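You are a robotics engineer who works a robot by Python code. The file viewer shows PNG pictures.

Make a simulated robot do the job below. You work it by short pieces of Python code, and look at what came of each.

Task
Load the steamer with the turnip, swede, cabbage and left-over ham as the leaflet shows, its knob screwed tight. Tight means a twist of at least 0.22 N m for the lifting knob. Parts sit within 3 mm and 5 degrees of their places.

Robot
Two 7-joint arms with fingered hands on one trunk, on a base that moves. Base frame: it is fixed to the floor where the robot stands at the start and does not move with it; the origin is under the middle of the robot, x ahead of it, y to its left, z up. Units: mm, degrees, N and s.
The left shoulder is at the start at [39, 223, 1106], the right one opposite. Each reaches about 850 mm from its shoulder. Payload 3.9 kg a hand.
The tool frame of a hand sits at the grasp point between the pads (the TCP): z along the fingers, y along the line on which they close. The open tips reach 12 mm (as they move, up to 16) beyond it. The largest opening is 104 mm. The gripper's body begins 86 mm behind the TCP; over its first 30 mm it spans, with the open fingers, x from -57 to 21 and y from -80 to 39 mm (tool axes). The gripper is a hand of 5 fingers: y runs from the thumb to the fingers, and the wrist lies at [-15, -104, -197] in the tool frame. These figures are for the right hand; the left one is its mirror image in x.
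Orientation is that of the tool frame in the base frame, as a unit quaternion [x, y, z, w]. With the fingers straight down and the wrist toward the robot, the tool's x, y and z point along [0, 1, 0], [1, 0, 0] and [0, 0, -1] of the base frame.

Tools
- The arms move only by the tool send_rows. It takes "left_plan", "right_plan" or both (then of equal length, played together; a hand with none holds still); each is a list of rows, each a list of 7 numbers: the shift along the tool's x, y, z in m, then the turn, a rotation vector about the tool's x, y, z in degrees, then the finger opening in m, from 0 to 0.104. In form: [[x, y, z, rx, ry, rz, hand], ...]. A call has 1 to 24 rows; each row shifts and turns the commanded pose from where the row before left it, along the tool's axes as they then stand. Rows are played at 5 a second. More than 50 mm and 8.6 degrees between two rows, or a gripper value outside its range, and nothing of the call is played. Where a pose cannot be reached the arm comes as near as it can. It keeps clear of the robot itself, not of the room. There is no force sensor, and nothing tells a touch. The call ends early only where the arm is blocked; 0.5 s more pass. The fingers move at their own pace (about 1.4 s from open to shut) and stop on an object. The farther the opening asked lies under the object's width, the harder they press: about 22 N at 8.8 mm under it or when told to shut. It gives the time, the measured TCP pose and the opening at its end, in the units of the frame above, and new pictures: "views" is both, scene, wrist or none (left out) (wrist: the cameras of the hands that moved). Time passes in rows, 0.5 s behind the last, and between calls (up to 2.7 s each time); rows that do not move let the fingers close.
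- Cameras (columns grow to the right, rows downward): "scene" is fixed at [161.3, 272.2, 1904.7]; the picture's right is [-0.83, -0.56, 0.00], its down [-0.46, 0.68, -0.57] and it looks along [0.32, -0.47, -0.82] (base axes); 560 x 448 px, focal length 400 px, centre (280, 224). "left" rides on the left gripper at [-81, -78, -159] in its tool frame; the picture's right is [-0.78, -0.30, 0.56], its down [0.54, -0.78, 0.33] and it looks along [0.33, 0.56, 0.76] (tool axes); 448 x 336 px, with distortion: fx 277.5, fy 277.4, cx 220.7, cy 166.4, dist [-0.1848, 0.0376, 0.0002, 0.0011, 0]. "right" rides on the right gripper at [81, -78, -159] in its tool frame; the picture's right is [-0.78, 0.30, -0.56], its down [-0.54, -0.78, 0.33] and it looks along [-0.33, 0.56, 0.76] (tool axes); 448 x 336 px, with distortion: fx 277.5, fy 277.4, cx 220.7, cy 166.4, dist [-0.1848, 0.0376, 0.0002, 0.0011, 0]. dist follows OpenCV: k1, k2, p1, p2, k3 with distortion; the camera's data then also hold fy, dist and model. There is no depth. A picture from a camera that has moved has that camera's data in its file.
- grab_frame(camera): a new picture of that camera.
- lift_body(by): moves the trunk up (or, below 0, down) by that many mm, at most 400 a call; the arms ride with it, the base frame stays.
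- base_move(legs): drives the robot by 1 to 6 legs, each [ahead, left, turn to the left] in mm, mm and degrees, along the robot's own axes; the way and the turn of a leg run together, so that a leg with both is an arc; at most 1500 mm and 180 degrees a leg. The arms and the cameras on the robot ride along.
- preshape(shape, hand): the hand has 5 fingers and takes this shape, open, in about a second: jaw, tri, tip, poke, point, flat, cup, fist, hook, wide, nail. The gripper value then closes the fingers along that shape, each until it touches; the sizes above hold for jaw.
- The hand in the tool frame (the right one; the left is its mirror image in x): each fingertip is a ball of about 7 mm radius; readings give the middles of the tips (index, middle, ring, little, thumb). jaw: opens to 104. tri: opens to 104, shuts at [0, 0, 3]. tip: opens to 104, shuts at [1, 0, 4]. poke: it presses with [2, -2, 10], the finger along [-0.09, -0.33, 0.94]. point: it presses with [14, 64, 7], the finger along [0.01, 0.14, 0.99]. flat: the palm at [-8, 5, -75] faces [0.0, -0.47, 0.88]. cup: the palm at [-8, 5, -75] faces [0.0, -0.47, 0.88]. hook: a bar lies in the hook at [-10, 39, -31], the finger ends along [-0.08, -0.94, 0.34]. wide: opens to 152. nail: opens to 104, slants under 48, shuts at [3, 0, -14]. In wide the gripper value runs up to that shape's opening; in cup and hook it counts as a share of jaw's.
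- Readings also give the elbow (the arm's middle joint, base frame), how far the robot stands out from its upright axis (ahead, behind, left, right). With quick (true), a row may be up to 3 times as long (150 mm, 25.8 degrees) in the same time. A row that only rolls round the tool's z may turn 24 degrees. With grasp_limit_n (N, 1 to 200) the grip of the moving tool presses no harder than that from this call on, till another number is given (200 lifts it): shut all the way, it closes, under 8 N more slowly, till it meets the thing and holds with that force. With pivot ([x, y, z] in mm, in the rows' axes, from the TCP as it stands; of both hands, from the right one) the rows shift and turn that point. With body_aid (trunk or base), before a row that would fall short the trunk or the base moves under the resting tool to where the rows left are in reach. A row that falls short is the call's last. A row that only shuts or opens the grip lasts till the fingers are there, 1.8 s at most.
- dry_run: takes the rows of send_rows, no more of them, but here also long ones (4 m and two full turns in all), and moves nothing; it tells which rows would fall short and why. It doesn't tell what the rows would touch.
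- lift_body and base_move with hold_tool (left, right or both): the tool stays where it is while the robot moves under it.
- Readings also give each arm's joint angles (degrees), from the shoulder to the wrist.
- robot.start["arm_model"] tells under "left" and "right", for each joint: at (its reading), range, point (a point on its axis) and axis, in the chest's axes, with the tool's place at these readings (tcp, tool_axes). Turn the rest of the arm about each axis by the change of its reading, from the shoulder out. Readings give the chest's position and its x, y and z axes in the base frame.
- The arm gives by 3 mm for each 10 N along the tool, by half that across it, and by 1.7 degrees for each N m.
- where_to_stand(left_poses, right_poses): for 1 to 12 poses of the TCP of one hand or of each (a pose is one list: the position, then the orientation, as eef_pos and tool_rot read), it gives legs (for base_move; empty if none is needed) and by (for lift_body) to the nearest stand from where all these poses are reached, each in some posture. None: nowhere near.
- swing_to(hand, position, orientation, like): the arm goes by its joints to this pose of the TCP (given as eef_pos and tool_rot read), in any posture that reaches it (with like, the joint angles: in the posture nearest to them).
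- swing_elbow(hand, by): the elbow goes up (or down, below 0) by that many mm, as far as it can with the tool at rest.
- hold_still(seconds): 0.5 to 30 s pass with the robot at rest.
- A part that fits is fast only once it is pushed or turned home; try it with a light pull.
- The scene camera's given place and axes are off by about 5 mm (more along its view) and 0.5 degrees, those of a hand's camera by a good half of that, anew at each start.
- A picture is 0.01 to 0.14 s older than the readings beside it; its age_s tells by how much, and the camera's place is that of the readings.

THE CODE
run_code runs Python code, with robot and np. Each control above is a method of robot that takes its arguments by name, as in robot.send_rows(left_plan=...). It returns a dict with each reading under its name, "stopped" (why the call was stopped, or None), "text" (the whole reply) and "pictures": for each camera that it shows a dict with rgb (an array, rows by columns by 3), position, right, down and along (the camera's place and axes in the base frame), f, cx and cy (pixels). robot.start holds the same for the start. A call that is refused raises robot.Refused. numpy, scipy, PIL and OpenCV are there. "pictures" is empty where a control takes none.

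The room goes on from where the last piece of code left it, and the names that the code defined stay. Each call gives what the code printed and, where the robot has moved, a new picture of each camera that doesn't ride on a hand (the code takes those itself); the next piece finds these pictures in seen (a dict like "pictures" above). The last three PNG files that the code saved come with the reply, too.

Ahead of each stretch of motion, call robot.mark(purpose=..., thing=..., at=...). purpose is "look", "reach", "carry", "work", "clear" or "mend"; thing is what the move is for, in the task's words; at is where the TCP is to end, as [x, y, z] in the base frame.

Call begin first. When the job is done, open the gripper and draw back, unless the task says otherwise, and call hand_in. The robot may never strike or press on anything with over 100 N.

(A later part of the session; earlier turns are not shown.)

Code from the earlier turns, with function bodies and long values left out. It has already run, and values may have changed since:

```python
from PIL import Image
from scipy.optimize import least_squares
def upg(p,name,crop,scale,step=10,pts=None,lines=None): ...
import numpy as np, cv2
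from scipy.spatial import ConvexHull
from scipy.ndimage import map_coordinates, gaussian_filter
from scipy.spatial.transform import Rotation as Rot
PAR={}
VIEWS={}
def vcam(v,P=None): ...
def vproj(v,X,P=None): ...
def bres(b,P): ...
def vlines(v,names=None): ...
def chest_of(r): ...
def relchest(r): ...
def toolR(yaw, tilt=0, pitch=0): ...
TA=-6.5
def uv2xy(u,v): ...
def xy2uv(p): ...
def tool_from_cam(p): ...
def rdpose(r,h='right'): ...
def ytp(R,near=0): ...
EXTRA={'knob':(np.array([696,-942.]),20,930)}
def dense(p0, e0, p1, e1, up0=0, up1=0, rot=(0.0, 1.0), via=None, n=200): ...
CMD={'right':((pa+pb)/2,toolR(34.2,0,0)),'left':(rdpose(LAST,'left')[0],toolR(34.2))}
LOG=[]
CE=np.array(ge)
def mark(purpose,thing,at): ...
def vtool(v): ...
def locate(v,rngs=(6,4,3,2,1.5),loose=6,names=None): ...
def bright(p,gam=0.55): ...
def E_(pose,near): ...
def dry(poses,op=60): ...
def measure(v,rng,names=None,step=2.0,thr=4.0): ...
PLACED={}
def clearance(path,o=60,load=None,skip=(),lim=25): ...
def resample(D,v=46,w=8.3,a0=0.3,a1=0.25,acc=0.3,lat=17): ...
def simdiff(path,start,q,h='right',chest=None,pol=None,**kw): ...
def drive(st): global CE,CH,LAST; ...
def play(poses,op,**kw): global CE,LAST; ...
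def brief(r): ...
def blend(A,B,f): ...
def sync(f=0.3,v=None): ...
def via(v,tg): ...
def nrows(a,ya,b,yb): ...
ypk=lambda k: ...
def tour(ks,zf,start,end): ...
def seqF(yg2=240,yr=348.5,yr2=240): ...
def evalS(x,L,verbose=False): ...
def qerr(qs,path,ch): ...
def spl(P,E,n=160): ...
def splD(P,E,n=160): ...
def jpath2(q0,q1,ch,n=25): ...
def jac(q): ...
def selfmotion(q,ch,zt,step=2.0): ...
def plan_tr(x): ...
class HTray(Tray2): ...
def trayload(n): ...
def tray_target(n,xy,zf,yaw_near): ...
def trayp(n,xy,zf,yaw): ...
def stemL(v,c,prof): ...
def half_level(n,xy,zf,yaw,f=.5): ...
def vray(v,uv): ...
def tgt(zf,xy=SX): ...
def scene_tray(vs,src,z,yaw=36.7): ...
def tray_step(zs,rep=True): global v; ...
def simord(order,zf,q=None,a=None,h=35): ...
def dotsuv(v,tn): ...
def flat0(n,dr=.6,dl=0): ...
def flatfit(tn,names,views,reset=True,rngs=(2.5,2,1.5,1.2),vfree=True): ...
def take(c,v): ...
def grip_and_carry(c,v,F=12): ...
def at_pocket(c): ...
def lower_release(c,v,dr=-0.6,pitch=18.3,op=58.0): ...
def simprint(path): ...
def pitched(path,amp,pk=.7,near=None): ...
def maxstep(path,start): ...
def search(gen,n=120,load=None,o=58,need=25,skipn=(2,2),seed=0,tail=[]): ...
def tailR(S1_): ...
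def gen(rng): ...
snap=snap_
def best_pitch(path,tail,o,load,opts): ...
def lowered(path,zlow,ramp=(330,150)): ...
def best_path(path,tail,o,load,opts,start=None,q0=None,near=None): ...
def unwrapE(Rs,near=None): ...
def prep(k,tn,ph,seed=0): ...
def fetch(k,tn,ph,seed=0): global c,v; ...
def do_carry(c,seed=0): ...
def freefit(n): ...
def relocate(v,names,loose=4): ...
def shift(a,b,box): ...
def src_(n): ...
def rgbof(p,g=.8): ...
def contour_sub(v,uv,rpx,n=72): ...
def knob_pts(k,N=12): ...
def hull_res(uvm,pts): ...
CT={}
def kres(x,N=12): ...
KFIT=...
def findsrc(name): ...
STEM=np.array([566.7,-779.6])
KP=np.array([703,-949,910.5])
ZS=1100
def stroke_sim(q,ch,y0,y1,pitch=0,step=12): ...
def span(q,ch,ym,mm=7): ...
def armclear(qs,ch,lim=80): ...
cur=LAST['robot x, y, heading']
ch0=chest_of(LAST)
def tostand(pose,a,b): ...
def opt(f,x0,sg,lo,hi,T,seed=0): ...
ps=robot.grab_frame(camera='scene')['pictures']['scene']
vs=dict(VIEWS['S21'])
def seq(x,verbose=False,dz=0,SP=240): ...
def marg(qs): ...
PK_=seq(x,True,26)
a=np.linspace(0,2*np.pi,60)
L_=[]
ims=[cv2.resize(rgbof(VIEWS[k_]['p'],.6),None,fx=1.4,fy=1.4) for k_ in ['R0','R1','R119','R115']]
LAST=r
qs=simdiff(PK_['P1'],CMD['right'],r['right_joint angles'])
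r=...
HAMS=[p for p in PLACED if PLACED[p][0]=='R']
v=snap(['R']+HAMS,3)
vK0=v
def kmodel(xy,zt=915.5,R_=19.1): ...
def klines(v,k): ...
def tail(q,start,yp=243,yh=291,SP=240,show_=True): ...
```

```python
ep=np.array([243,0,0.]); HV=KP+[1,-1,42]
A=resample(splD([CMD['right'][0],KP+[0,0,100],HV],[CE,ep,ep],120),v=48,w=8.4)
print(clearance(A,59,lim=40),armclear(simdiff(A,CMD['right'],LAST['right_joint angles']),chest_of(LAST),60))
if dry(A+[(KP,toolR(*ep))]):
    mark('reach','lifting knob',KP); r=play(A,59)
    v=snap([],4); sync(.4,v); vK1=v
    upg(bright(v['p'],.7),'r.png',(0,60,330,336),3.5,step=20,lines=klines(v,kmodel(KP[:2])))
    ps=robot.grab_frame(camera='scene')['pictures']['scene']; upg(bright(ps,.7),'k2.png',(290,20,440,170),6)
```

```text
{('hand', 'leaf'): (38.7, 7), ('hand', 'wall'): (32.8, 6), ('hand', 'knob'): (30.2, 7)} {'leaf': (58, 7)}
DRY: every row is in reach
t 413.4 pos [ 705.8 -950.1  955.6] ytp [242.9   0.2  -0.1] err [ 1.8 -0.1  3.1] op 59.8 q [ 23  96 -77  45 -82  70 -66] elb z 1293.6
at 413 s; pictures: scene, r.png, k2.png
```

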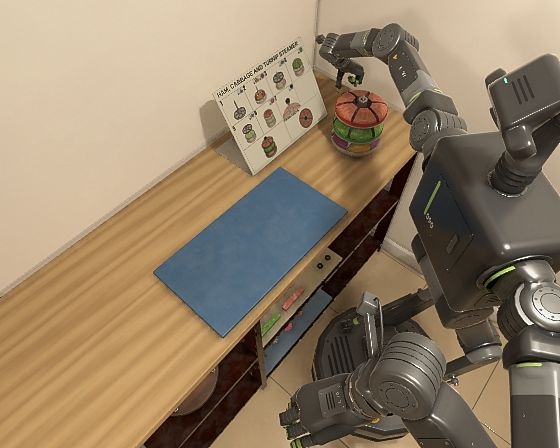

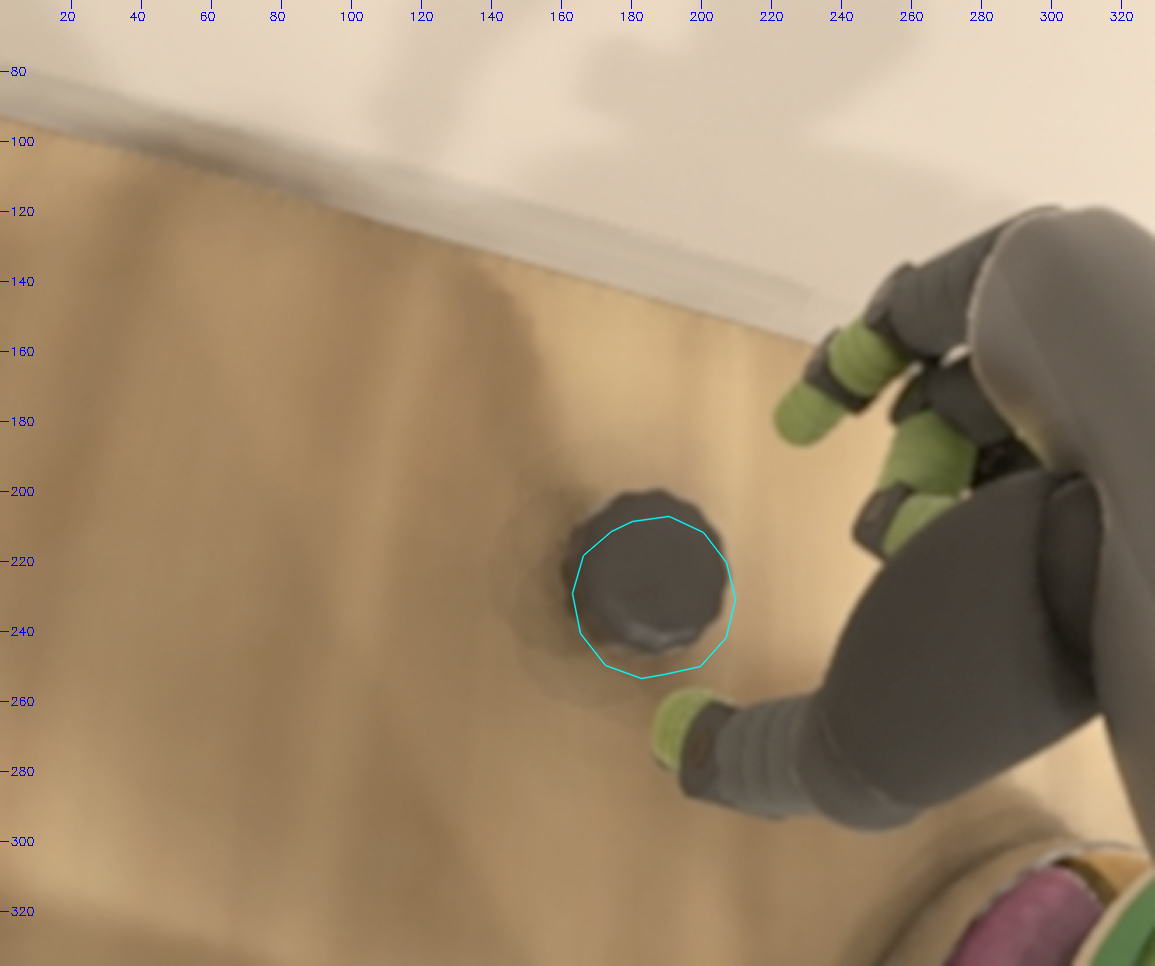

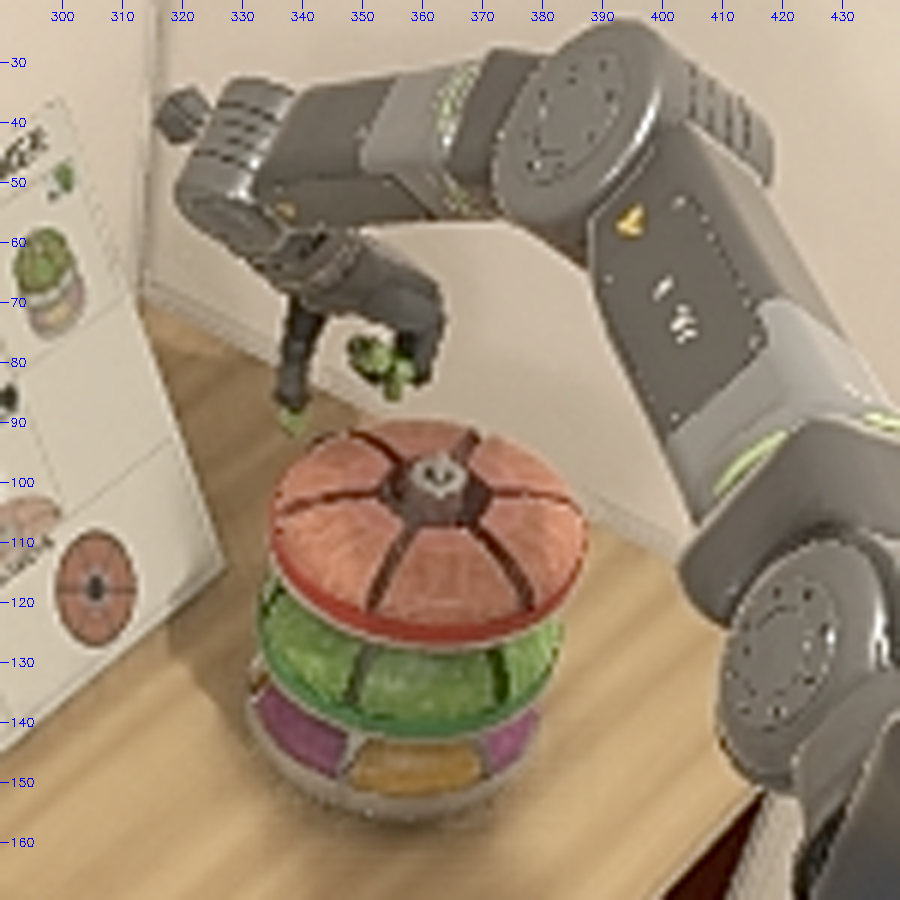

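```python
def kcontour(v,uv,rp):
    g=v['p']['rgb'][...,0].astype(float)
    c_=np.array(uv,float)
    for it in range(2):
        ct=contour_sub(v,c_,rp,96); c_=(ct.max(0)+ct.min(0))/2
    return ct
CT[vK1['name']]=kcontour(vK1,(184,222),23); CT[vK0['name']]=kcontour(vK0,(64,215),13)
o=locate(vK0,names=['R']+HAMS,rngs=(5,3,2,1.5),loose=3); print(o[1:],PAR['v_'+vK0['name']])
def kfit1(v,zt,R_=None):
    def f(x):
        k=kmodel(x[:2],zt,x[2]); k[9]=x[3]; return hull_res(vproj(v,knob_pts(k)),CT[v['name']])
    o=least_squares(f,[703,-952,19,24.8],loss='soft_l1',f_scale=.3); return o.x,np.median(np.abs(o.fun))
for zt in (910.5,914.5,918.5):
    print('top',zt)
    for k_ in [vK1['name'],vK0['name'],'R32','R71','R75','R107','R67','R99','R61']:
        x,e=kfit1(VIEWS[k_],zt); print('   ',k_,x.round(1),round(e,2))
```

```text
(np.float64(0.2970639935998519), 167) [-1.6 -0.4  3.4 -0.  -0.1  0.1]
top 910.5
    R126 [ 702.4 -955.8   20.4   25.5] 0.17
    R125 [ 704.4 -954.8   19.8   25. ] 0.2
    R32 [ 705.5 -956.4   20.1   25.5] 0.12
    R71 [ 705.6 -955.4   19.8   25.2] 0.1
    R75 [ 705.7 -954.7   19.8   25. ] 0.25
    R107 [ 705.4 -955.1   19.1   25. ] 0.26
    R67 [ 706.5 -957.7   20.    26. ] 0.08
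    R99 [ 705.9 -955.8   19.9   23.6] 0.13
    R61 [ 707.  -960.9   19.5   24.3] 0.09
top 914.5
    R126 [ 704.5 -955.1   20.    25.6] 0.17
    R125 [ 704.7 -954.5   19.6   25. ] 0.2
    R32 [ 704.6 -952.7   19.7   25.6] 0.15
    R71 [ 704.9 -952.6   19.5   25.2] 0.1
    R75 [ 704.5 -953.2   19.5   24.9] 0.23
    R107 [ 704.4 -953.8   18.8   25.1] 0.27
    R67 [ 705.1 -954.3   19.7   25.9] 0.08
    R99 [ 704.9 -952.9   19.6   23.5] 0.14
    R61 [ 706.1 -955.2   19.2   24.8] 0.1
top 918.5
    R126 [ 706.6 -954.4   19.6   25.7] 0.17
    R125 [ 704.9 -954.1   19.4   25. ] 0.2
    R32 [ 703.7 -949.    19.2   25.6] 0.17
    R71 [ 704.2 -949.7   19.1   25.6] 0.11
    R75 [ 703.2 -951.8   19.1   24.7] 0.21
    R107 [ 703.4 -952.5   18.6   25.1] 0.28
    R67 [ 703.7 -950.9   19.4   25.8] 0.08
    R99 [ 703.8 -950.    19.3   23.4] 0.14
    R61 [ 705.2 -949.5   18.9   24.1] 0.1
at 413 s; pictures: none, as the robot has not moved
```

```python
KP=np.array([704.5,-955.0,910.2]); EXTRA['knob']=(KP[:2].copy(),20,914.5)
gp=via(vK1,(KP,toolR(244,0,0))); ge=E_(gp,244); print(gp[0],ge,CMD['right'][0])
down=resample(dense(CMD['right'][0],CE,gp[0],ge,up1=22,rot=(0,.5)),v=20,a0=.6,a1=.35)
print([p[0].round(1).tolist() for p in down]); print(clearance(down,59,lim=40),armclear(simdiff(down,CMD['right'],LAST['right_joint angles']),chest_of(LAST),60))
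mark('reach','lifting knob',gp[0]); r=play(down+[gp,gp],[59]*(len(down)+1)+[0],grasp_limit_n=12); print(r['right_fingertips'])
v=snap([],4); vK2=v
CT[v['name']]=kcontour(v,vproj(v,KP[None]-[0,0,3])[0],27)
upg(bright(v['p'],.6),'r.png',(130,150,300,310),6,step=10,lines=klines(v,kmodel(KP[:2],914.5,19.7)))
```

```text
[ 704.8 -954.5  908.1] [244.   -0.    0.1] [ 704.4 -950.1  953.8]
[[704.5, -951.5, 946.0], [704.7, -953.4, 933.4], [704.8, -954.3, 921.5], [704.8, -954.5, 913.1], [704.8, -954.5, 908.1]]
{('hand', 'leaf'): (33.9, 4), ('hand', 'wall'): (28.2, 4), ('hand', 'table'): (13.4, 4), ('hand', 'knob'): (8.5, 3)} {'leaf': (37, 4), 'R306': (29, 4)}
t 416.6 pos [ 705.1 -953.8  907.8] ytp [244.1  -0.   -0.1] err [ 0.3  0.7 -0.3] op 33.1 q [ 21  89 -80  38 -80  66 -68] elb z 1255.2
[[0.2, 22.2, 3.8], [-9.0, -2.7, -54.1], [-24.6, -6.2, -60.6], [-35.4, -8.4, -67.4], [-0.3, -27.0, 2.6]]
at 417 s; pictures: scene, r.png
```

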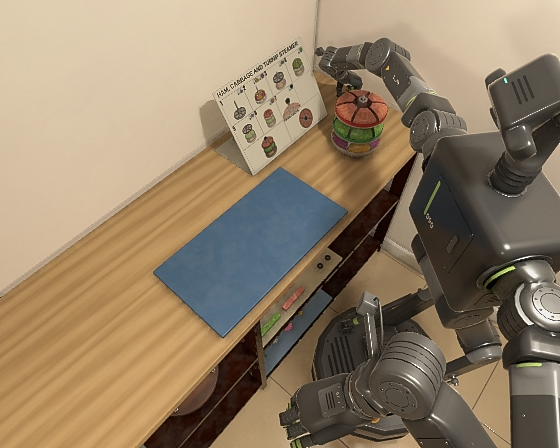

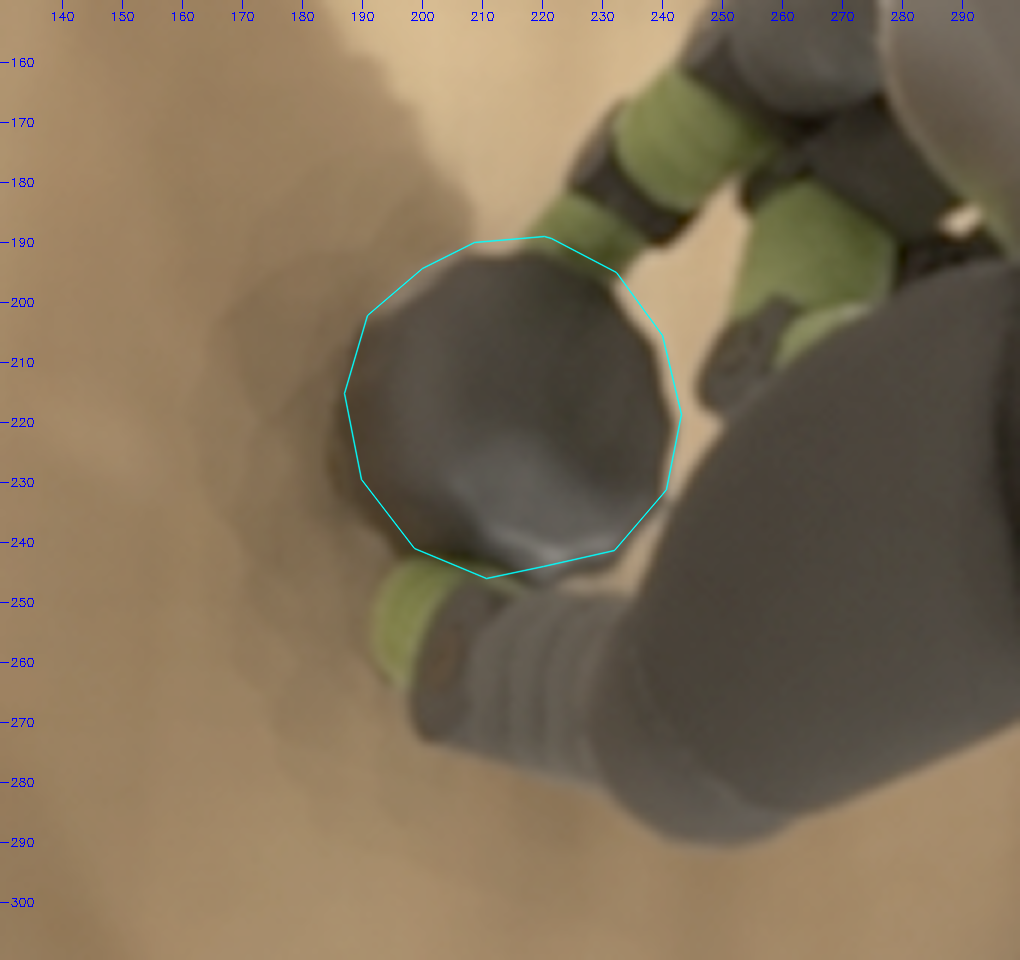

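```python
def kcont2(v,uvm,rng=4,thr=1.0):
    # edge points near a model hull; dark inside
    g=gaussian_filter(np.log(v['p']['rgb'][...,:2].astype(float).mean(2)+8),.5); h=uvm[ConvexHull(uvm).vertices]; c_=h.mean(0); eq=ConvexHull(uvm).equations; pts=[]
    for a in np.linspace(0,2*np.pi,90,endpoint=False):
        d=np.array([np.cos(a),np.sin(a)]); den=eq[:,:2]@d; t0=(-(eq[:,:2]@c_+eq[:,2])[den>0]/den[den>0]).min(); t=np.arange(t0-rng,t0+rng,.1); xy=c_+t[:,None]*d
        gr=np.gradient(map_coordinates(g,[xy[:,1],xy[:,0]],order=3))*10; j=gr.argmax()
        if 3<j<len(t)-4 and gr[j]>.11*thr: pts.append(xy[j])
    return np.array(pts)
def kin(x,R_):   # knob points in the tool frame; x = top centre (3), tilt about x,y (deg), lobe phase
    Pk=knob_pts(np.r_[0,0,0,KFIT[3],R_,KFIT[5:9],x[5]])*[1,-1,-1]; piv=np.array([0,0,7.5])
    return (Pk-piv)@Rot.from_rotvec(np.radians([x[3],x[4],0])).as_matrix().T+piv+x[:3]
def tproj(v,X): T=vtool(v); return vproj(v,X@T[1].T+T[0])
def circ3(v,c_,r_):
    T=vtool(v); X=T[1]@c_+T[0]; d_=X-vcam(v)[1]; d_/=np.linalg.norm(d_); e1=np.cross(d_,[0,0,1]); e1/=np.linalg.norm(e1); e2=np.cross(d_,e1); a=np.linspace(0,2*np.pi,40)
    return vproj(v,X+r_*(np.cos(a)[:,None]*e1+np.sin(a)[:,None]*e2))
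def held_fit(v,x0,R_=19.6,sig=(30,30,30,1,1,30)):
    x=np.array(x0,float)
    for rng in (5,2.5,1.8):
        ct=kcont2(v,tproj(v,kin(x,R_)),rng); o=least_squares(lambda y:np.r_[hull_res(tproj(v,kin(y,R_)),ct)/.3,(y-x0)/np.array(sig)],x,loss='soft_l1'); x=o.x
    return x,ct,np.median(np.abs(o.fun[:-6]))*.3
def hull_line(uvm): h=uvm[ConvexHull(uvm).vertices]; return np.vstack([h,h[:1]])
T=vtool(vK2); print('tool',T[0],'top in tool',T[1].T@(np.r_[KP[:2],914.5]-T[0]))
for zt in (-10,-8,-6,-4):
    bs=min((held_fit(vK2,[0,-2,zt,0,0,ph],sig=(30,30,.01,.1,.1,30)) for ph in (0,10,20)),key=lambda o:o[2]); print(zt,bs[0].round(1),round(bs[2],2),len(bs[1]))
for R_ in (19,19.6,20):
    bs=min((held_fit(vK2,[0,-2,-7,0,0,ph],R_,sig=(30,30,30,.1,.1,30)) for ph in (0,10,20)),key=lambda o:o[2]); print('R',R_,bs[0].round(1),round(bs[2],2),len(bs[1]))
ft=np.array(LAST['right_fingertips'])
upg(bright(vK2['p'],.6),'r.png',(160,160,270,280),8,step=10,lines=[hull_line(tproj(vK2,kin(bs[0],20))),circ3(vK2,ft[0],7),circ3(vK2,ft[4],7)])
```

```text
tool [ 704.3 -954.3  907.1] top in tool [ 0.5  0.6 -7.4]
-10 [  2.1  -3.3 -10.    0.1   0.1  -9.1] 0.32 70
-8 [ 1.1 -2.3 -8.   0.   0.  21.5] 0.16 73
-6 [ 0.1 -1.3 -6.  -0.  -0.  -8.6] 0.36 75
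-4 [-1.  -0.  -4.  -0.  -0.1 16. ] 0.56 70
R 19 [  3.4  -4.5 -12.5   0.    0.   -8.6] 0.2 72
R 19.6 [ 1.2 -2.4 -8.2  0.   0.  21.6] 0.16 73
R 20 [-0.3 -1.  -5.2  0.   0.  21.8] 0.15 73
at 417 s; pictures: r.png
```

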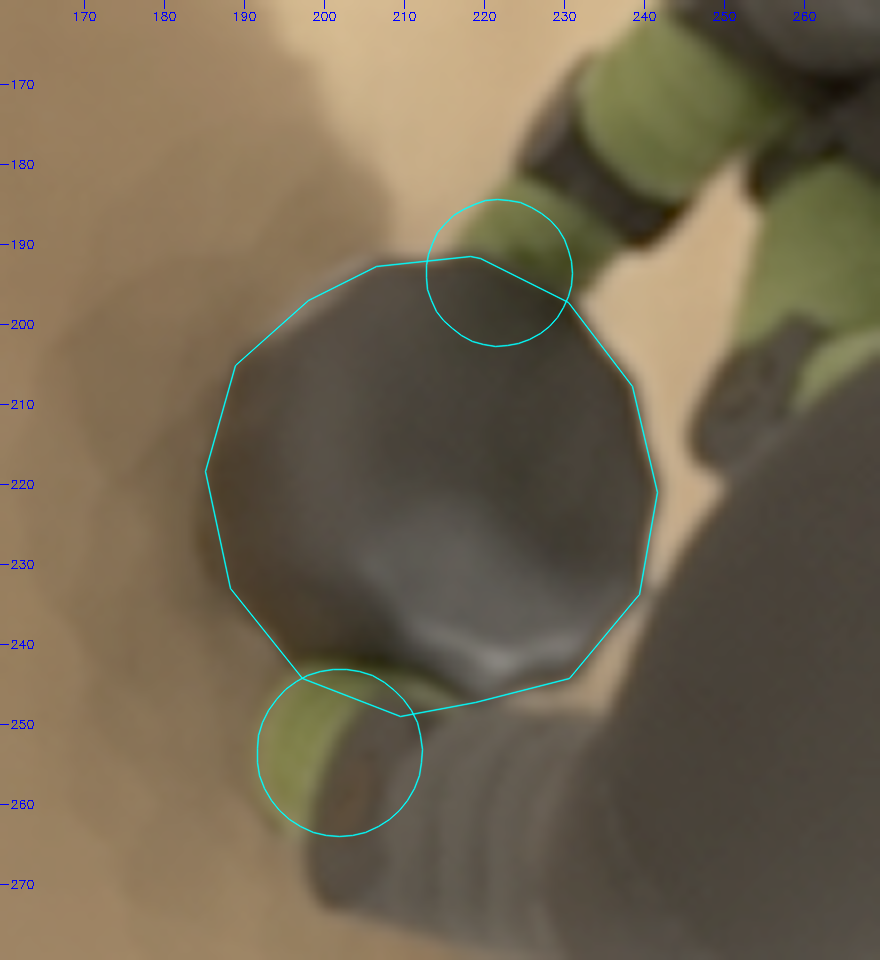

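```python
KH=np.array([0.9,-2.1,-7.6,0,0,21.6]); KHT=32.3
a=np.linspace(0,2*np.pi,8,endpoint=False); KLOAD=np.vstack([kin(KH,19.6)[::2],np.c_[KH[0]+11*np.cos(a),KH[1]+11*np.sin(a),a*0+KH[2]+KHT]])
sync(.4,vK2); YH=290.; eh=np.array([YH,0,0]); Rh=toolR(*eh); hp=np.r_[STEM,1130]-Rh@[KH[0],KH[1],0]; p0=CMD['right'][0]; EXTRA.pop('knob',None)
D_=splD([p0,p0+[0,0,50],p0+[-3,4,120],p0*.72+hp*.28+[0,0,135],p0*.3+hp*.7+[0,0,78],hp],[CE,CE,CE+[2,0,0],CE*.7+eh*.3,CE*.25+eh*.75,eh],200)
B_=resample(D_,v=42,w=8,a0=.3,a1=.25); qs=simdiff(B_,CMD['right'],LAST['right_joint angles'])
for q_,p_ in zip(qs,B_): print(p_[0].round(),ytp(p_[1],260).round(),q_.round())
cl=clearance(D_[12::3],35,KLOAD,lim=45); print(cl,armclear(qs,chest_of(LAST),60),qerr(qs,B_,chest_of(LAST)))
if min(x_[0] for k_,x_ in cl.items() if k_[1]!='table')>20 and dry(B_):
    mark('carry','lifting knob',hp); r=play(B_,0); print(r['right_fingertips'])
    v=snap(['R']+HAMS,4); vK3=v; upg(bright(v['p'],.7),'r.png',(90,140,310,336),5,step=10,lines=[hull_line(tproj(v,kin(KH,19.6)))]+vlines(v,['R']+HAMS))
```

```text
[ 705. -954.  923.] [244.  -0.  -0.] [ 21.  91. -79.  39. -80.  67. -68.]
[ 705. -954.  952.] [244.  -0.  -0.] [ 22.  95. -78.  44. -81.  69. -68.]
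[ 705. -954.  992.] [245.  -0.  -0.] [ 23. 101. -75.  48. -82.  72. -68.]
[ 701. -949. 1033.] [246.  -0.  -0.] [ 24. 107. -73.  55. -83.  74. -69.]
[ 688. -933. 1069.] [251.  -0.  -0.] [ 24. 115. -73.  66. -84.  73. -68.]
[ 670. -911. 1100.] [257.  -0.  -0.] [ 26. 124. -73.  79. -85.  71. -68.]
[ 649. -885. 1124.] [264.  -0.  -0.] [ 27. 132. -72.  91. -87.  68. -69.]
[ 628. -859. 1138.] [272.  -0.  -0.] [ 29. 139. -72. 101. -90.  65. -70.]
[ 606. -831. 1141.] [279.  -0.  -0.] [ 31. 144. -73. 112. -94.  62. -70.]
[ 587. -807. 1137.] [285.  -0.  -0.] [  40.  146.  -73.  120. -100.   66.  -70.]
[ 574. -791. 1133.] [288.  -0.  -0.] [  49.  146.  -74.  125. -105.   72.  -72.]
[ 567. -782. 1130.] [290.  -0.   0.] [  52.  147.  -74.  127. -107.   74.  -72.]
{('load', 'stem'): (27.8, 62), ('load', 'hub'): (42.1, 62), ('hand', 'leaf'): (38.2, 0), ('hand', 'wall'): (33.8, 8), ('load', 'table'): (23.2, 0), ('hand', 'R306'): (44.5, 0)} {'leaf': (44, 0), 'R306': (41, 0)} 0.014739334747700221
DRY: every row is in reach
t 420.1 pos [ 567.8 -780.5 1129.4] ytp [290.1  -0.2  -0. ] err [ 1.2  1.4 -0.6] op 31.0 q [  51  147  -74  128 -106   73  -71] elb z 1445.0
[[0.2, 22.2, 3.8], [-7.4, -2.1, -59.3], [-24.6, -4.4, -64.6], [-37.4, -6.0, -71.2], [0.7, -26.4, 3.1]]
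at 420 s; pictures: scene, r.png
```

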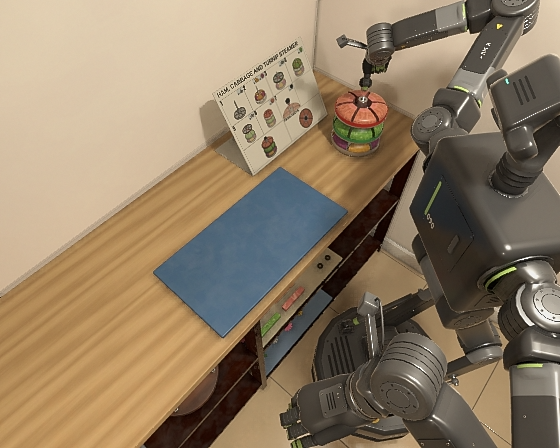

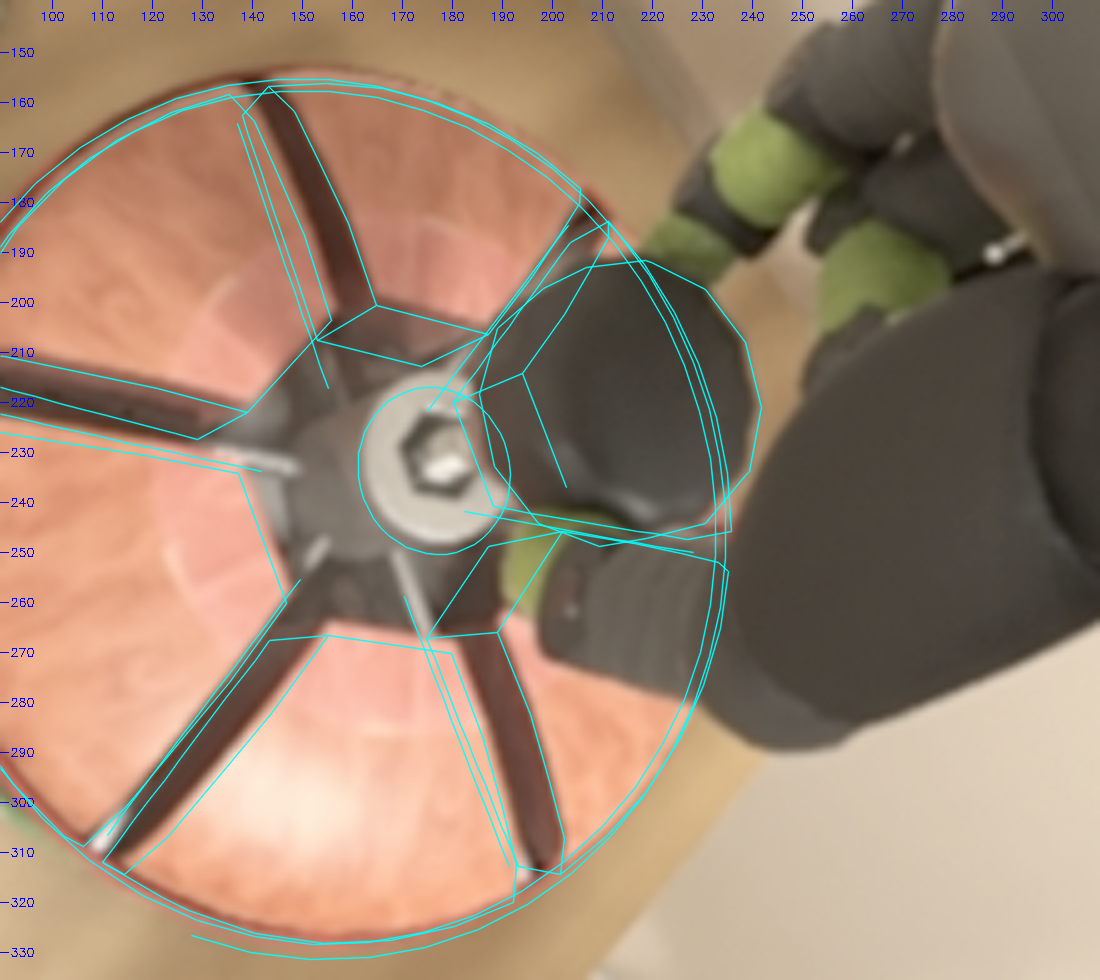

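```python
o=relocate(vK3,['R']+HAMS,loose=3); print(PAR['v_'+vK3['name']], vtool(vK3)[0], tool_from_cam(vK3['p'])[0], CMD['right'][0], ytp(vtool(vK3)[1],290))
x,ct,e=held_fit(vK3,KH,sig=(30,30,.5,.1,.1,30)); print('held',x.round(2),round(e,2),len(ct))
x2,ct,e=held_fit(vK3,KH,sig=(30,30,.5,5,5,30)); print('held free tilt',x2.round(2),round(e,2),len(ct))
x3,ct_,e=held_fit(vK2,KH,sig=(30,30,.5,.1,.1,30)); print('on table',x3.round(2),round(e,2),len(ct_))
x3,ct_,e=held_fit(vK2,KH,sig=(30,30,.5,5,5,30)); print('on table free tilt',x3.round(2),round(e,2),len(ct_))
def ring(v,c_,r_,z): a=np.linspace(0,2*np.pi,40); return vproj(v,np.c_[c_[0]+r_*np.cos(a),c_[1]+r_*np.sin(a),a*0+z])
def tring(v,x,r_,dz): a=np.linspace(0,2*np.pi,40); return tproj(v,np.c_[x[0]+r_*np.cos(a),x[1]+r_*np.sin(a),a*0+x[2]+dz])
upg(bright(vK3['p'],.6),'r.png',(145,185,250,260),11,step=10,lines=[hull_line(tproj(vK3,kin(x,19.6))),ring(vK3,STEM,15.2,1063.7),ring(vK3,STEM,3.7,1077.5),tring(vK3,x,11,KHT)])
upg(bright(vK3['p'],.5),'r2.png',(145,185,250,260),11,step=10)
```

```text
[(np.int64(397), [-2.9, 2.7, -0.5, 0.1, 0.4, -0.2], np.float64(0.29)), (np.int64(391), [-2.7, 2.7, -0.4, 0.1, 0.4, -0.2], np.float64(0.29)), (np.int64(390), [-2.7, 2.7, -0.4, 0.1, 0.4, -0.2], np.float64(0.28))]
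[-2.9  2.7 -0.5  0.1  0.4 -0.2] [ 566.8 -779.2 1127.3] [ 567.7 -781.5 1128.6] [ 566.6 -781.9 1130. ] [290.1   0.2  -0.4]
held [ 2.  -1.9 -7.6  0.   0.  21.1] 0.16 77
held free tilt [ 2.1 -2.1 -8.   0.4  2.  21.7] 0.14 77
on table [ 1.1 -2.3 -8.   0.   0.  21.6] 0.18 73
on table free tilt [ 1.5 -2.6 -8.8  1.1  1.8 22.2] 0.16 72
at 420 s; pictures: r.png, r2.png
```

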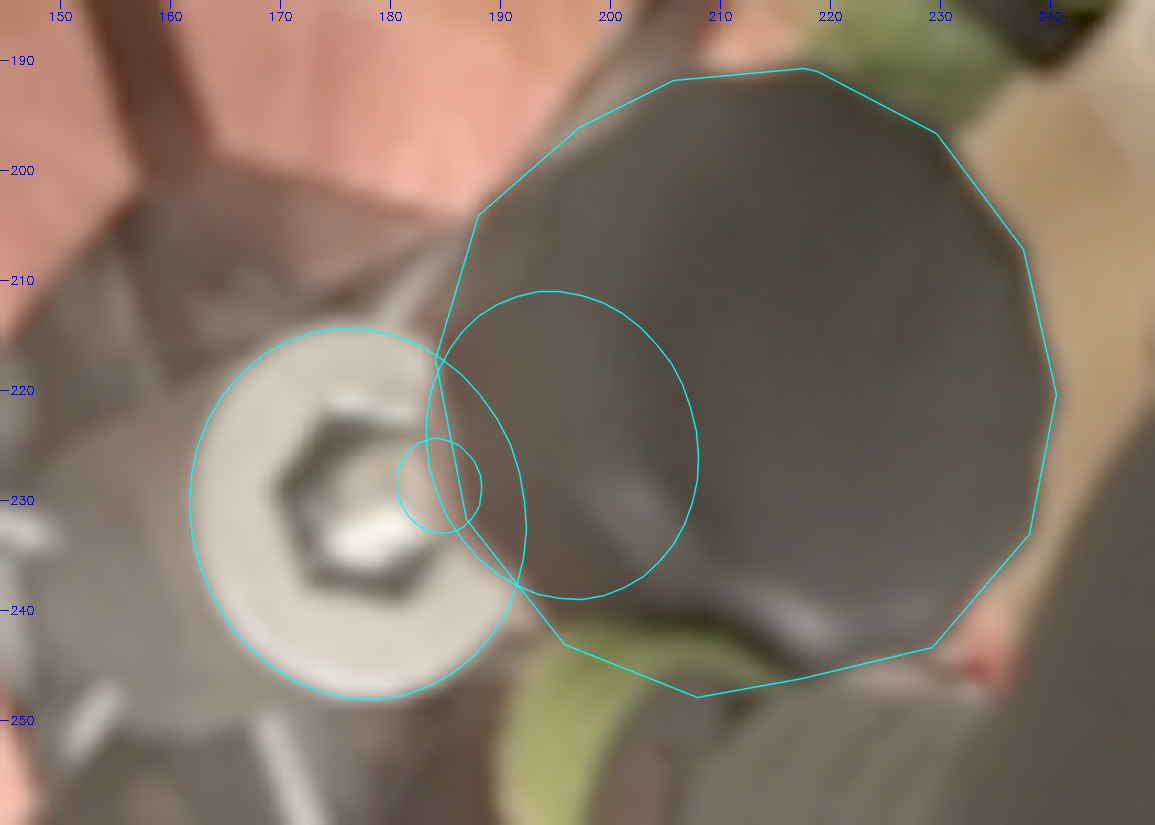

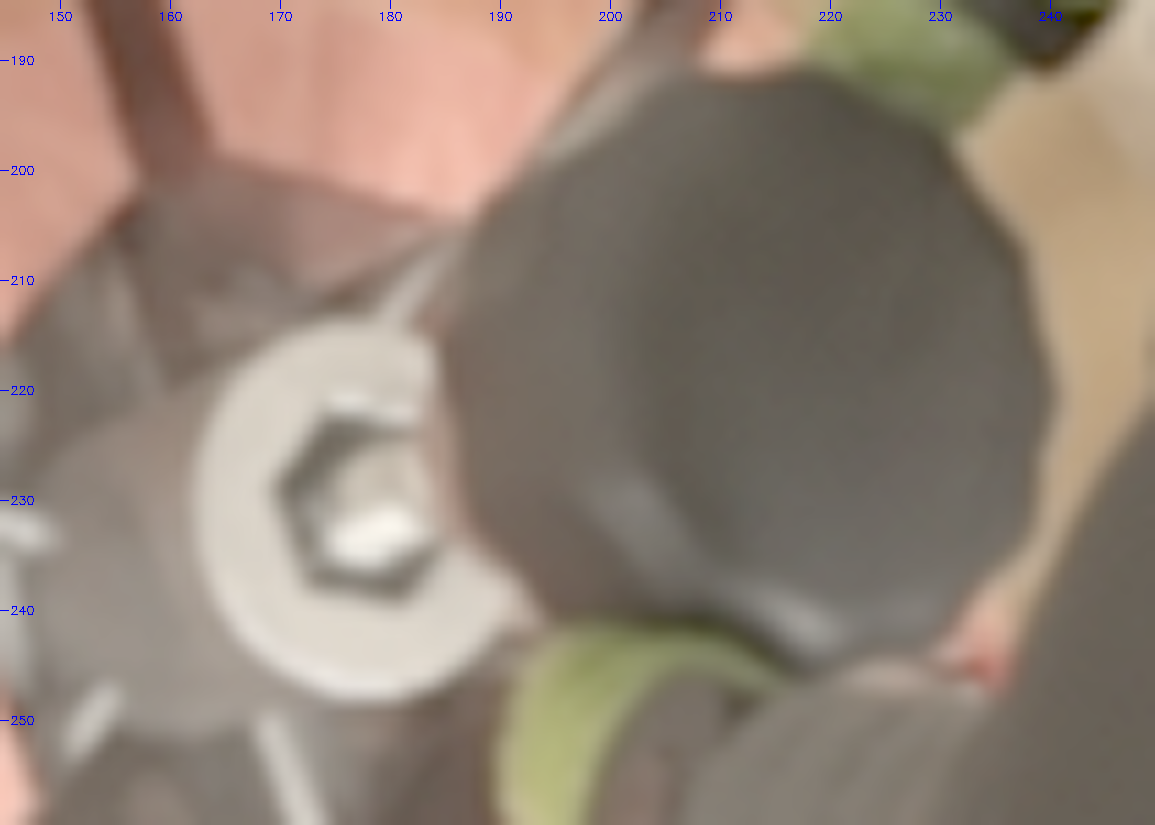

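```python
KH=np.array([2.15,-2.05,-7.9,0,0,21.1])
def over(v,z,yaw,kh=None,c_=None):
    kh=KH if kh is None else kh; c_=STEM if c_ is None else c_; Rh=toolR(yaw); return via(v,(np.r_[c_,z]-Rh@[kh[0],kh[1],0],Rh))
def slide(tg,fz,fx):
    p0=CMD['right'][0]; d=tg[0]-p0; return [(p0+d*[b,b,a_],blend(CMD['right'],tg,b)[1]) for a_,b in zip(fz,fx)]
def kview(n=4,loose=3,held=True,sig=(30,30,.5,.1,.1,30),crop=(145,175,260,265)):
    v=snap(['R']+HAMS,n); PAR['v_'+v['name']]=PAR['v_'+vK3['name']]*0; o=relocate_q(v,loose); T=vtool(v); x,ct,e=held_fit(v,KH,sig=sig)
    Kw=T[0]+T[1]@x[:3]; print(v['name'],'fit %.2f n %d'%(o[2],o[0]),'tool',T[0].round(1),ytp(T[1],CE[0]).round(2),'tool-cmd',(T[0]-CMD['right'][0]).round(1),'tool-cam',(T[0]-tool_from_cam(v['p'])[0]).round(1),'| knob in tool',x.round(2),'%.2f'%e,'| top',(Kw-np.r_[STEM,0]).round(1))
    v['kx']=x; upg(bright(v['p'],.55),'r.png',crop,9,step=10,lines=[hull_line(tproj(v,kin(x,19.6))),ring(v,STEM,15.2,1063.7),tring(v,x,11,KHT)]); return v
def relocate_q(v,loose=3):
    k='v_'+v['name']; out=[]; names=['R']+HAMS
    for dx,dy in ((0,0),(-3,3),(3,3),(-3,-3),(3,-3)):
        PAR[k]=np.array([dx,dy,0,0,0,0.]); o=locate(v,names=names,rngs=(4,3,2,1.5),loose=loose); inl=sum((np.abs(bres(b_,PAR))<.6).sum() for b_ in measure(v,1.2,names)); out.append((inl,PAR[k].copy(),o[1]))
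    out.sort(key=lambda x:-x[0]); PAR[k]=out[0][1]; return out[0]
tg=over(vK3,1104.0,290); print(tg[0]-CMD['right'][0])
mark('carry','lifting knob',tg[0]); r=play(slide(tg,(.2,.55,.85,1),(.5,.9,1,1)),0); print(r['right_fingertips'][0],r['right_fingertips'][4])
vK4=kview()
```

```text
[ -1.4  -2.9 -23.4]
t 421.3 pos [ 566.5 -784.3 1106.2] ytp [290.   -0.2   0.5] err [ 1.4  0.5 -0.4] op 31.0 q [  52  145  -78  128 -110   71  -70] elb z 1435.8
[0.2, 22.2, 3.8] [0.6, -26.3, 3.6]
R129 fit 0.30 n 397 tool [ 565.1 -783.5 1103.3] [290.1   0.2   0.3] tool-cmd [ 0.   1.3 -3.4] tool-cam [-0.1  0.6 -2.7] | knob in tool [ 1.1 -1.6 -7.1  0.   0.  21.6] 0.20 | top [  -1.    -2.  1110.4]
at 421 s; pictures: scene, r.png
```

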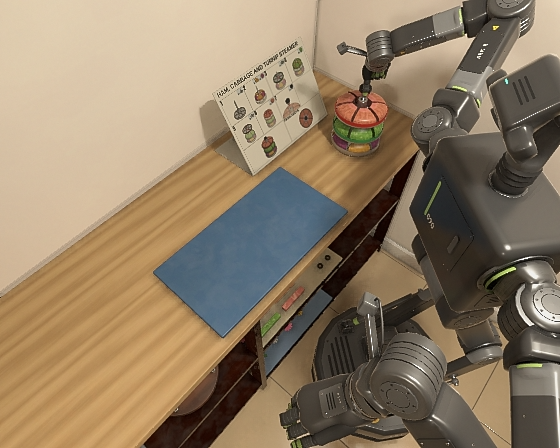

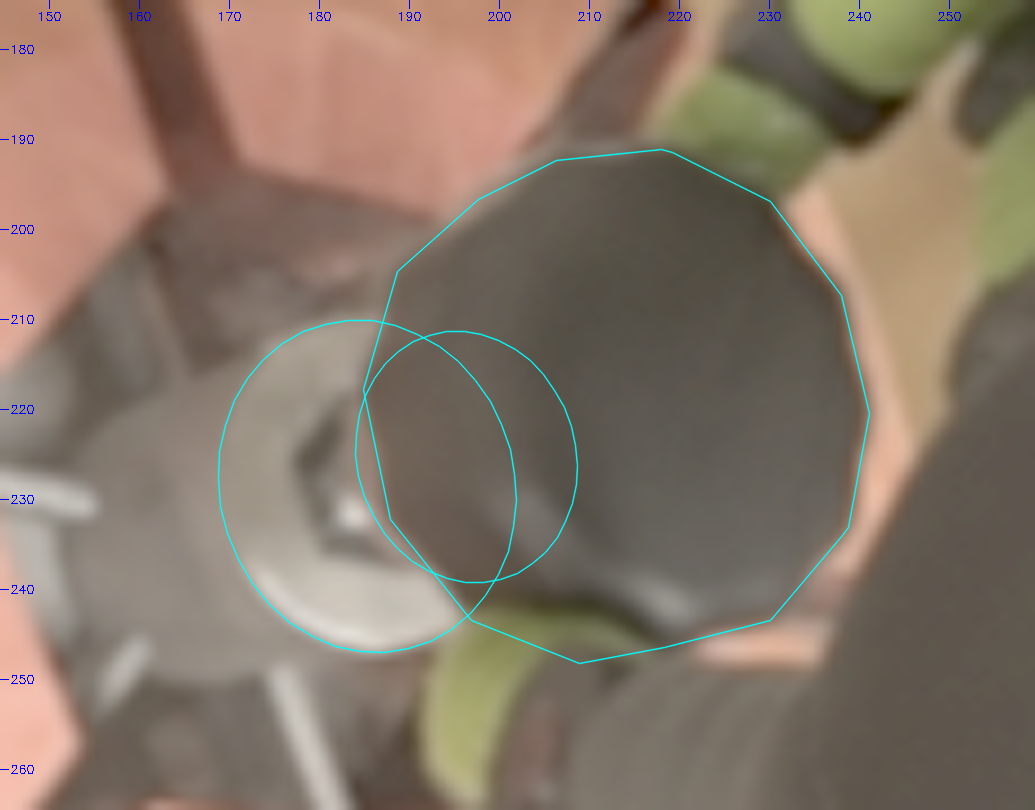

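```python
def tile(v,crop,s=10,g=.55,cs=None):
    im=rgbof(v['p'],g)[crop[1]:crop[3],crop[0]:crop[2]].astype(float)
    if cs: im=(im-cs[0])/(cs[1]-cs[0])*255
    return cv2.resize(np.clip(im,0,255).astype(np.uint8),None,fx=s,fy=s,interpolation=cv2.INTER_CUBIC)
def avgview(n=10,cam='right'):
    ps=[robot.grab_frame(camera=cam)['pictures'][cam] for i in range(n)]; p=dict(ps[0]); p['rgb']=np.mean([x['rgb'] for x in ps],0).round().astype(np.uint8); return {'p':p,'all':ps}
va=avgview(8)
cr=(168,185,248,255)
Image.fromarray(np.vstack([np.hstack([tile(vK2,cr,8,cs=(50,200)),tile(vK3,cr,8,cs=(50,220))]),np.hstack([tile(vK4,cr,8,cs=(50,220)),tile(va,cr,8,cs=(50,220))])])).save('k.png')
for p in va['all']:
    vv=dict(vK4); vv['p']=p; print(held_fit(vv,KH,sig=(30,30,.01,.1,.1,30))[0].round(2))
```

```text
[ 1.6 -2.  -7.9  0.   0.  21.3]
[ 1.5 -2.  -7.9  0.   0.  21.9]
[ 1.5 -2.  -7.9  0.1  0.  21.2]
[ 1.6 -2.  -7.9  0.   0.  22. ]
[ 1.6 -2.  -7.9  0.   0.  21.6]
[ 1.5 -2.  -7.9  0.1  0.  21.3]
[ 1.5 -2.  -7.9  0.   0.  22. ]
[ 1.5 -2.  -7.9  0.   0.  22.2]
at 421 s; pictures: k.png
```

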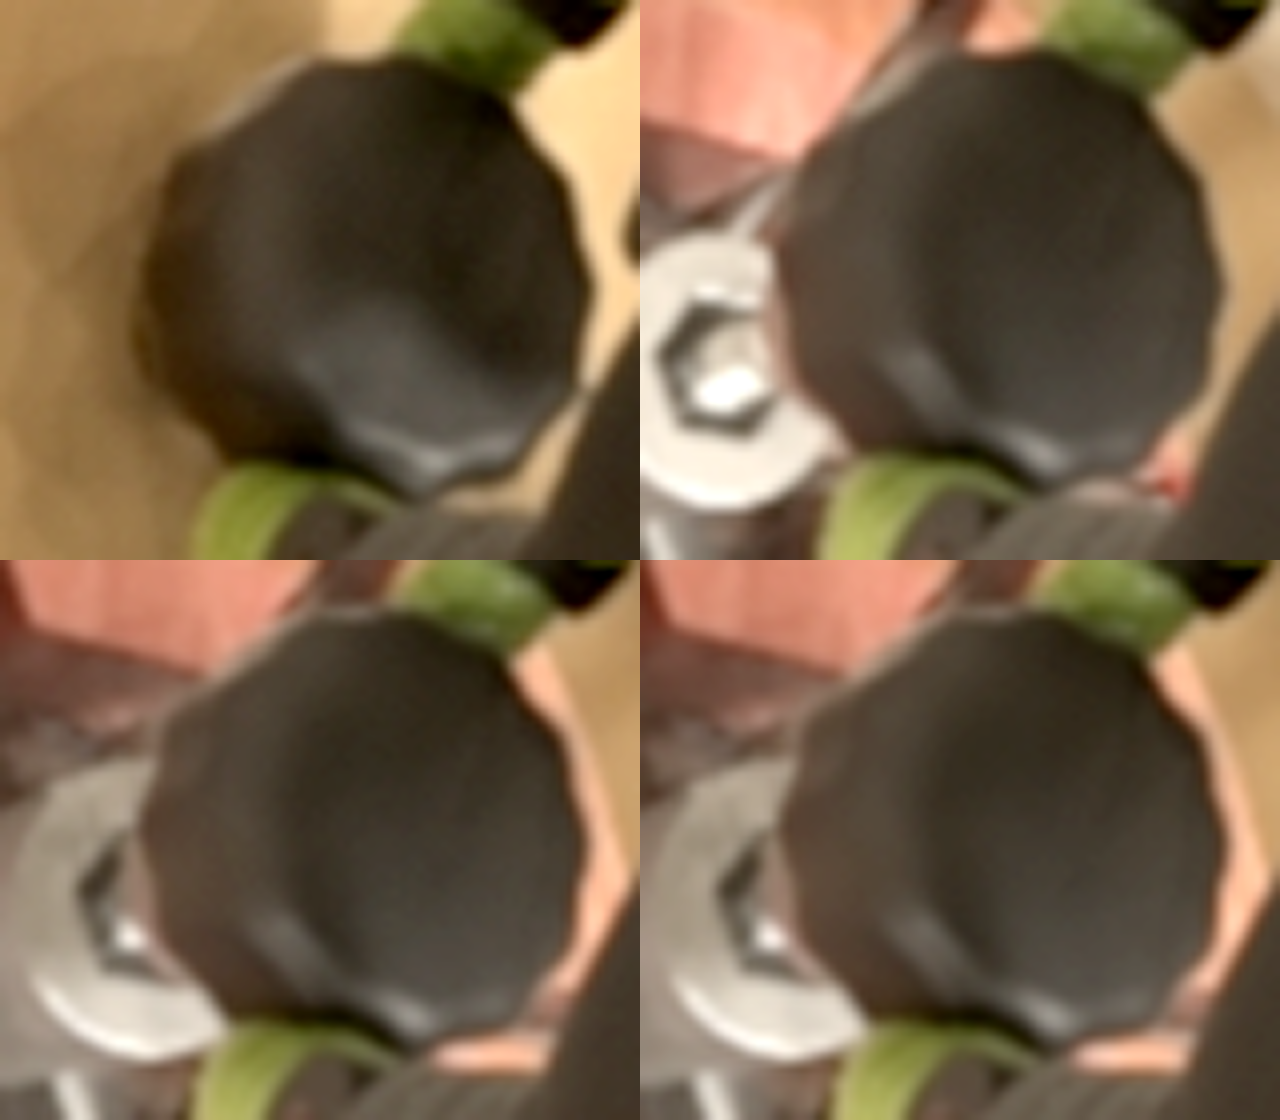

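```python
KH=np.array([1.55,-2.0,-7.9,0,0,21.6]); p0,R0_=CMD['right']; d=np.array([.63,1.15,0])
path=[(p0+d+[0,0,z],R0_) for z in (-.5,-2.5,-4.5,-6.5)]
mark('carry','lifting knob',path[-1][0]); r=play(path,0); print(r['right_fingertips'][0],r['right_fingertips'][4],r['right_joint angles'])
vK5=kview(sig=(30,30,.3,.1,.1,30))
```

```text
t 422.5 pos [ 567.5 -784.2 1098.2] ytp [290.   -0.2   0.5] err [ 1.7 -0.6 -1.9] op 31.0 q [  52  144  -79  128 -111   71  -68] elb z 1434.2
[0.2, 22.2, 3.8] [0.6, -26.3, 3.6] [52.2, 144.5, -79.3, 128.0, -111.2, 71.0, -68.4]
R130 fit 0.30 n 377 tool [ 564.9 -783.  1096.7] [290.1   0.2   0.3] tool-cmd [-0.9  0.7 -3.5] tool-cam [ 0.3  0.9 -2.4] | knob in tool [ 1.1 -1.6 -7.   0.   0.  21.9] 0.24 | top [  -1.3   -1.5 1103.7]
at 423 s; pictures: scene, r.png
```

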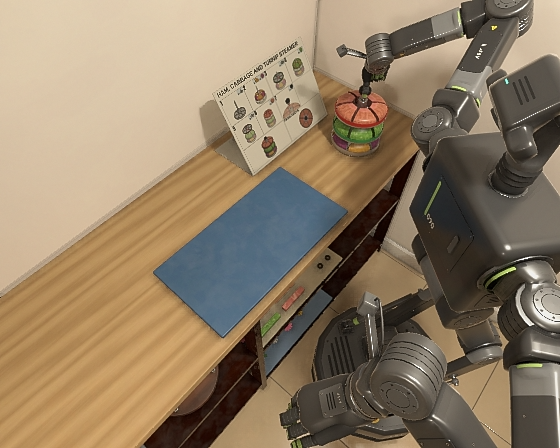

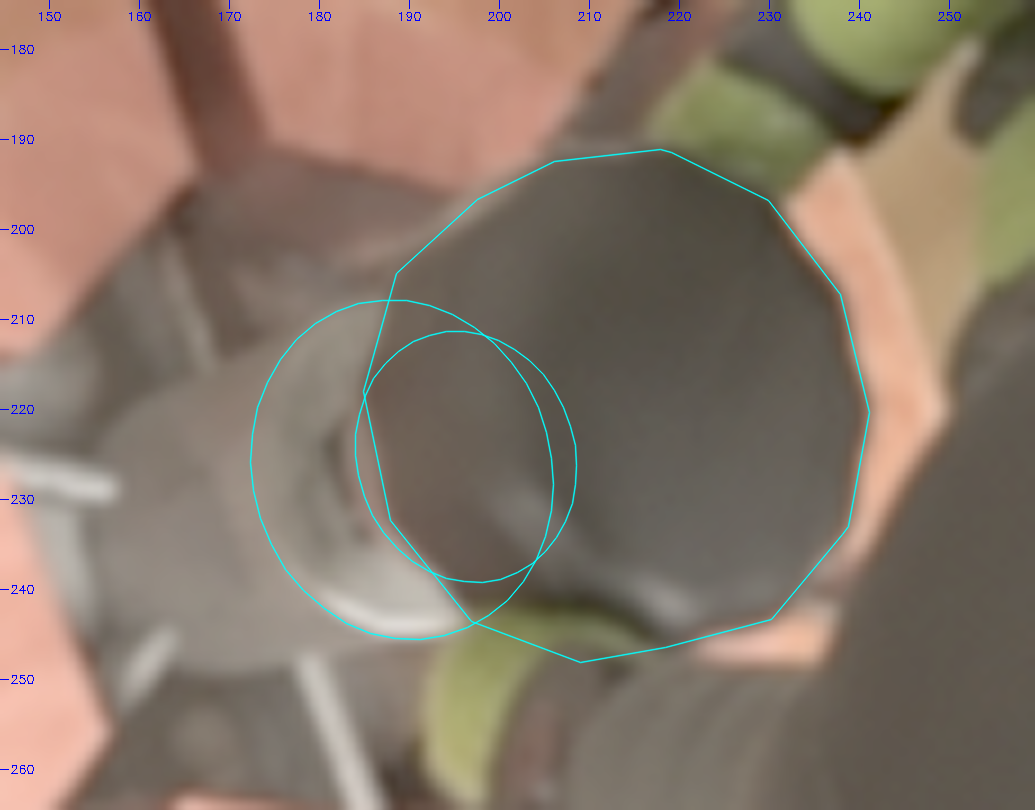

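```python
p0,R0_=CMD['right']; d=np.array([.4,.5,0])
path=[(p0+d+[0,0,z],R0_) for z in (-1.5,-3.2,-4.5)]
mark('carry','lifting knob',path[-1][0]); r=play(path,0); print(r['right_fingertips'][0],r['right_fingertips'][4],r['right_joint angles'])
vK6=kview(sig=(30,30,.3,.1,.1,30))
```

```text
t 423.4 pos [ 567.6 -783.5 1097.6] ytp [289.9  -0.    0.2] err [ 1.4 -0.4  2. ] op 30.9 q [  52  144  -80  128 -112   71  -68] elb z 1432.8
[0.2, 22.2, 3.8] [0.6, -26.3, 3.6] [52.1, 143.9, -79.6, 127.8, -111.7, 71.0, -67.8]
R131 fit 0.32 n 368 tool [ 565.6 -782.8 1094.2] [290.    0.1   0.1] tool-cmd [-0.6  0.4 -1.4] tool-cam [-0.9  1.7 -1.3] | knob in tool [ 1.2 -1.5 -7.5  0.   0.  22.2] 0.27 | top [  -0.5   -1.3 1101.7]
at 423 s; pictures: scene, r.png
```

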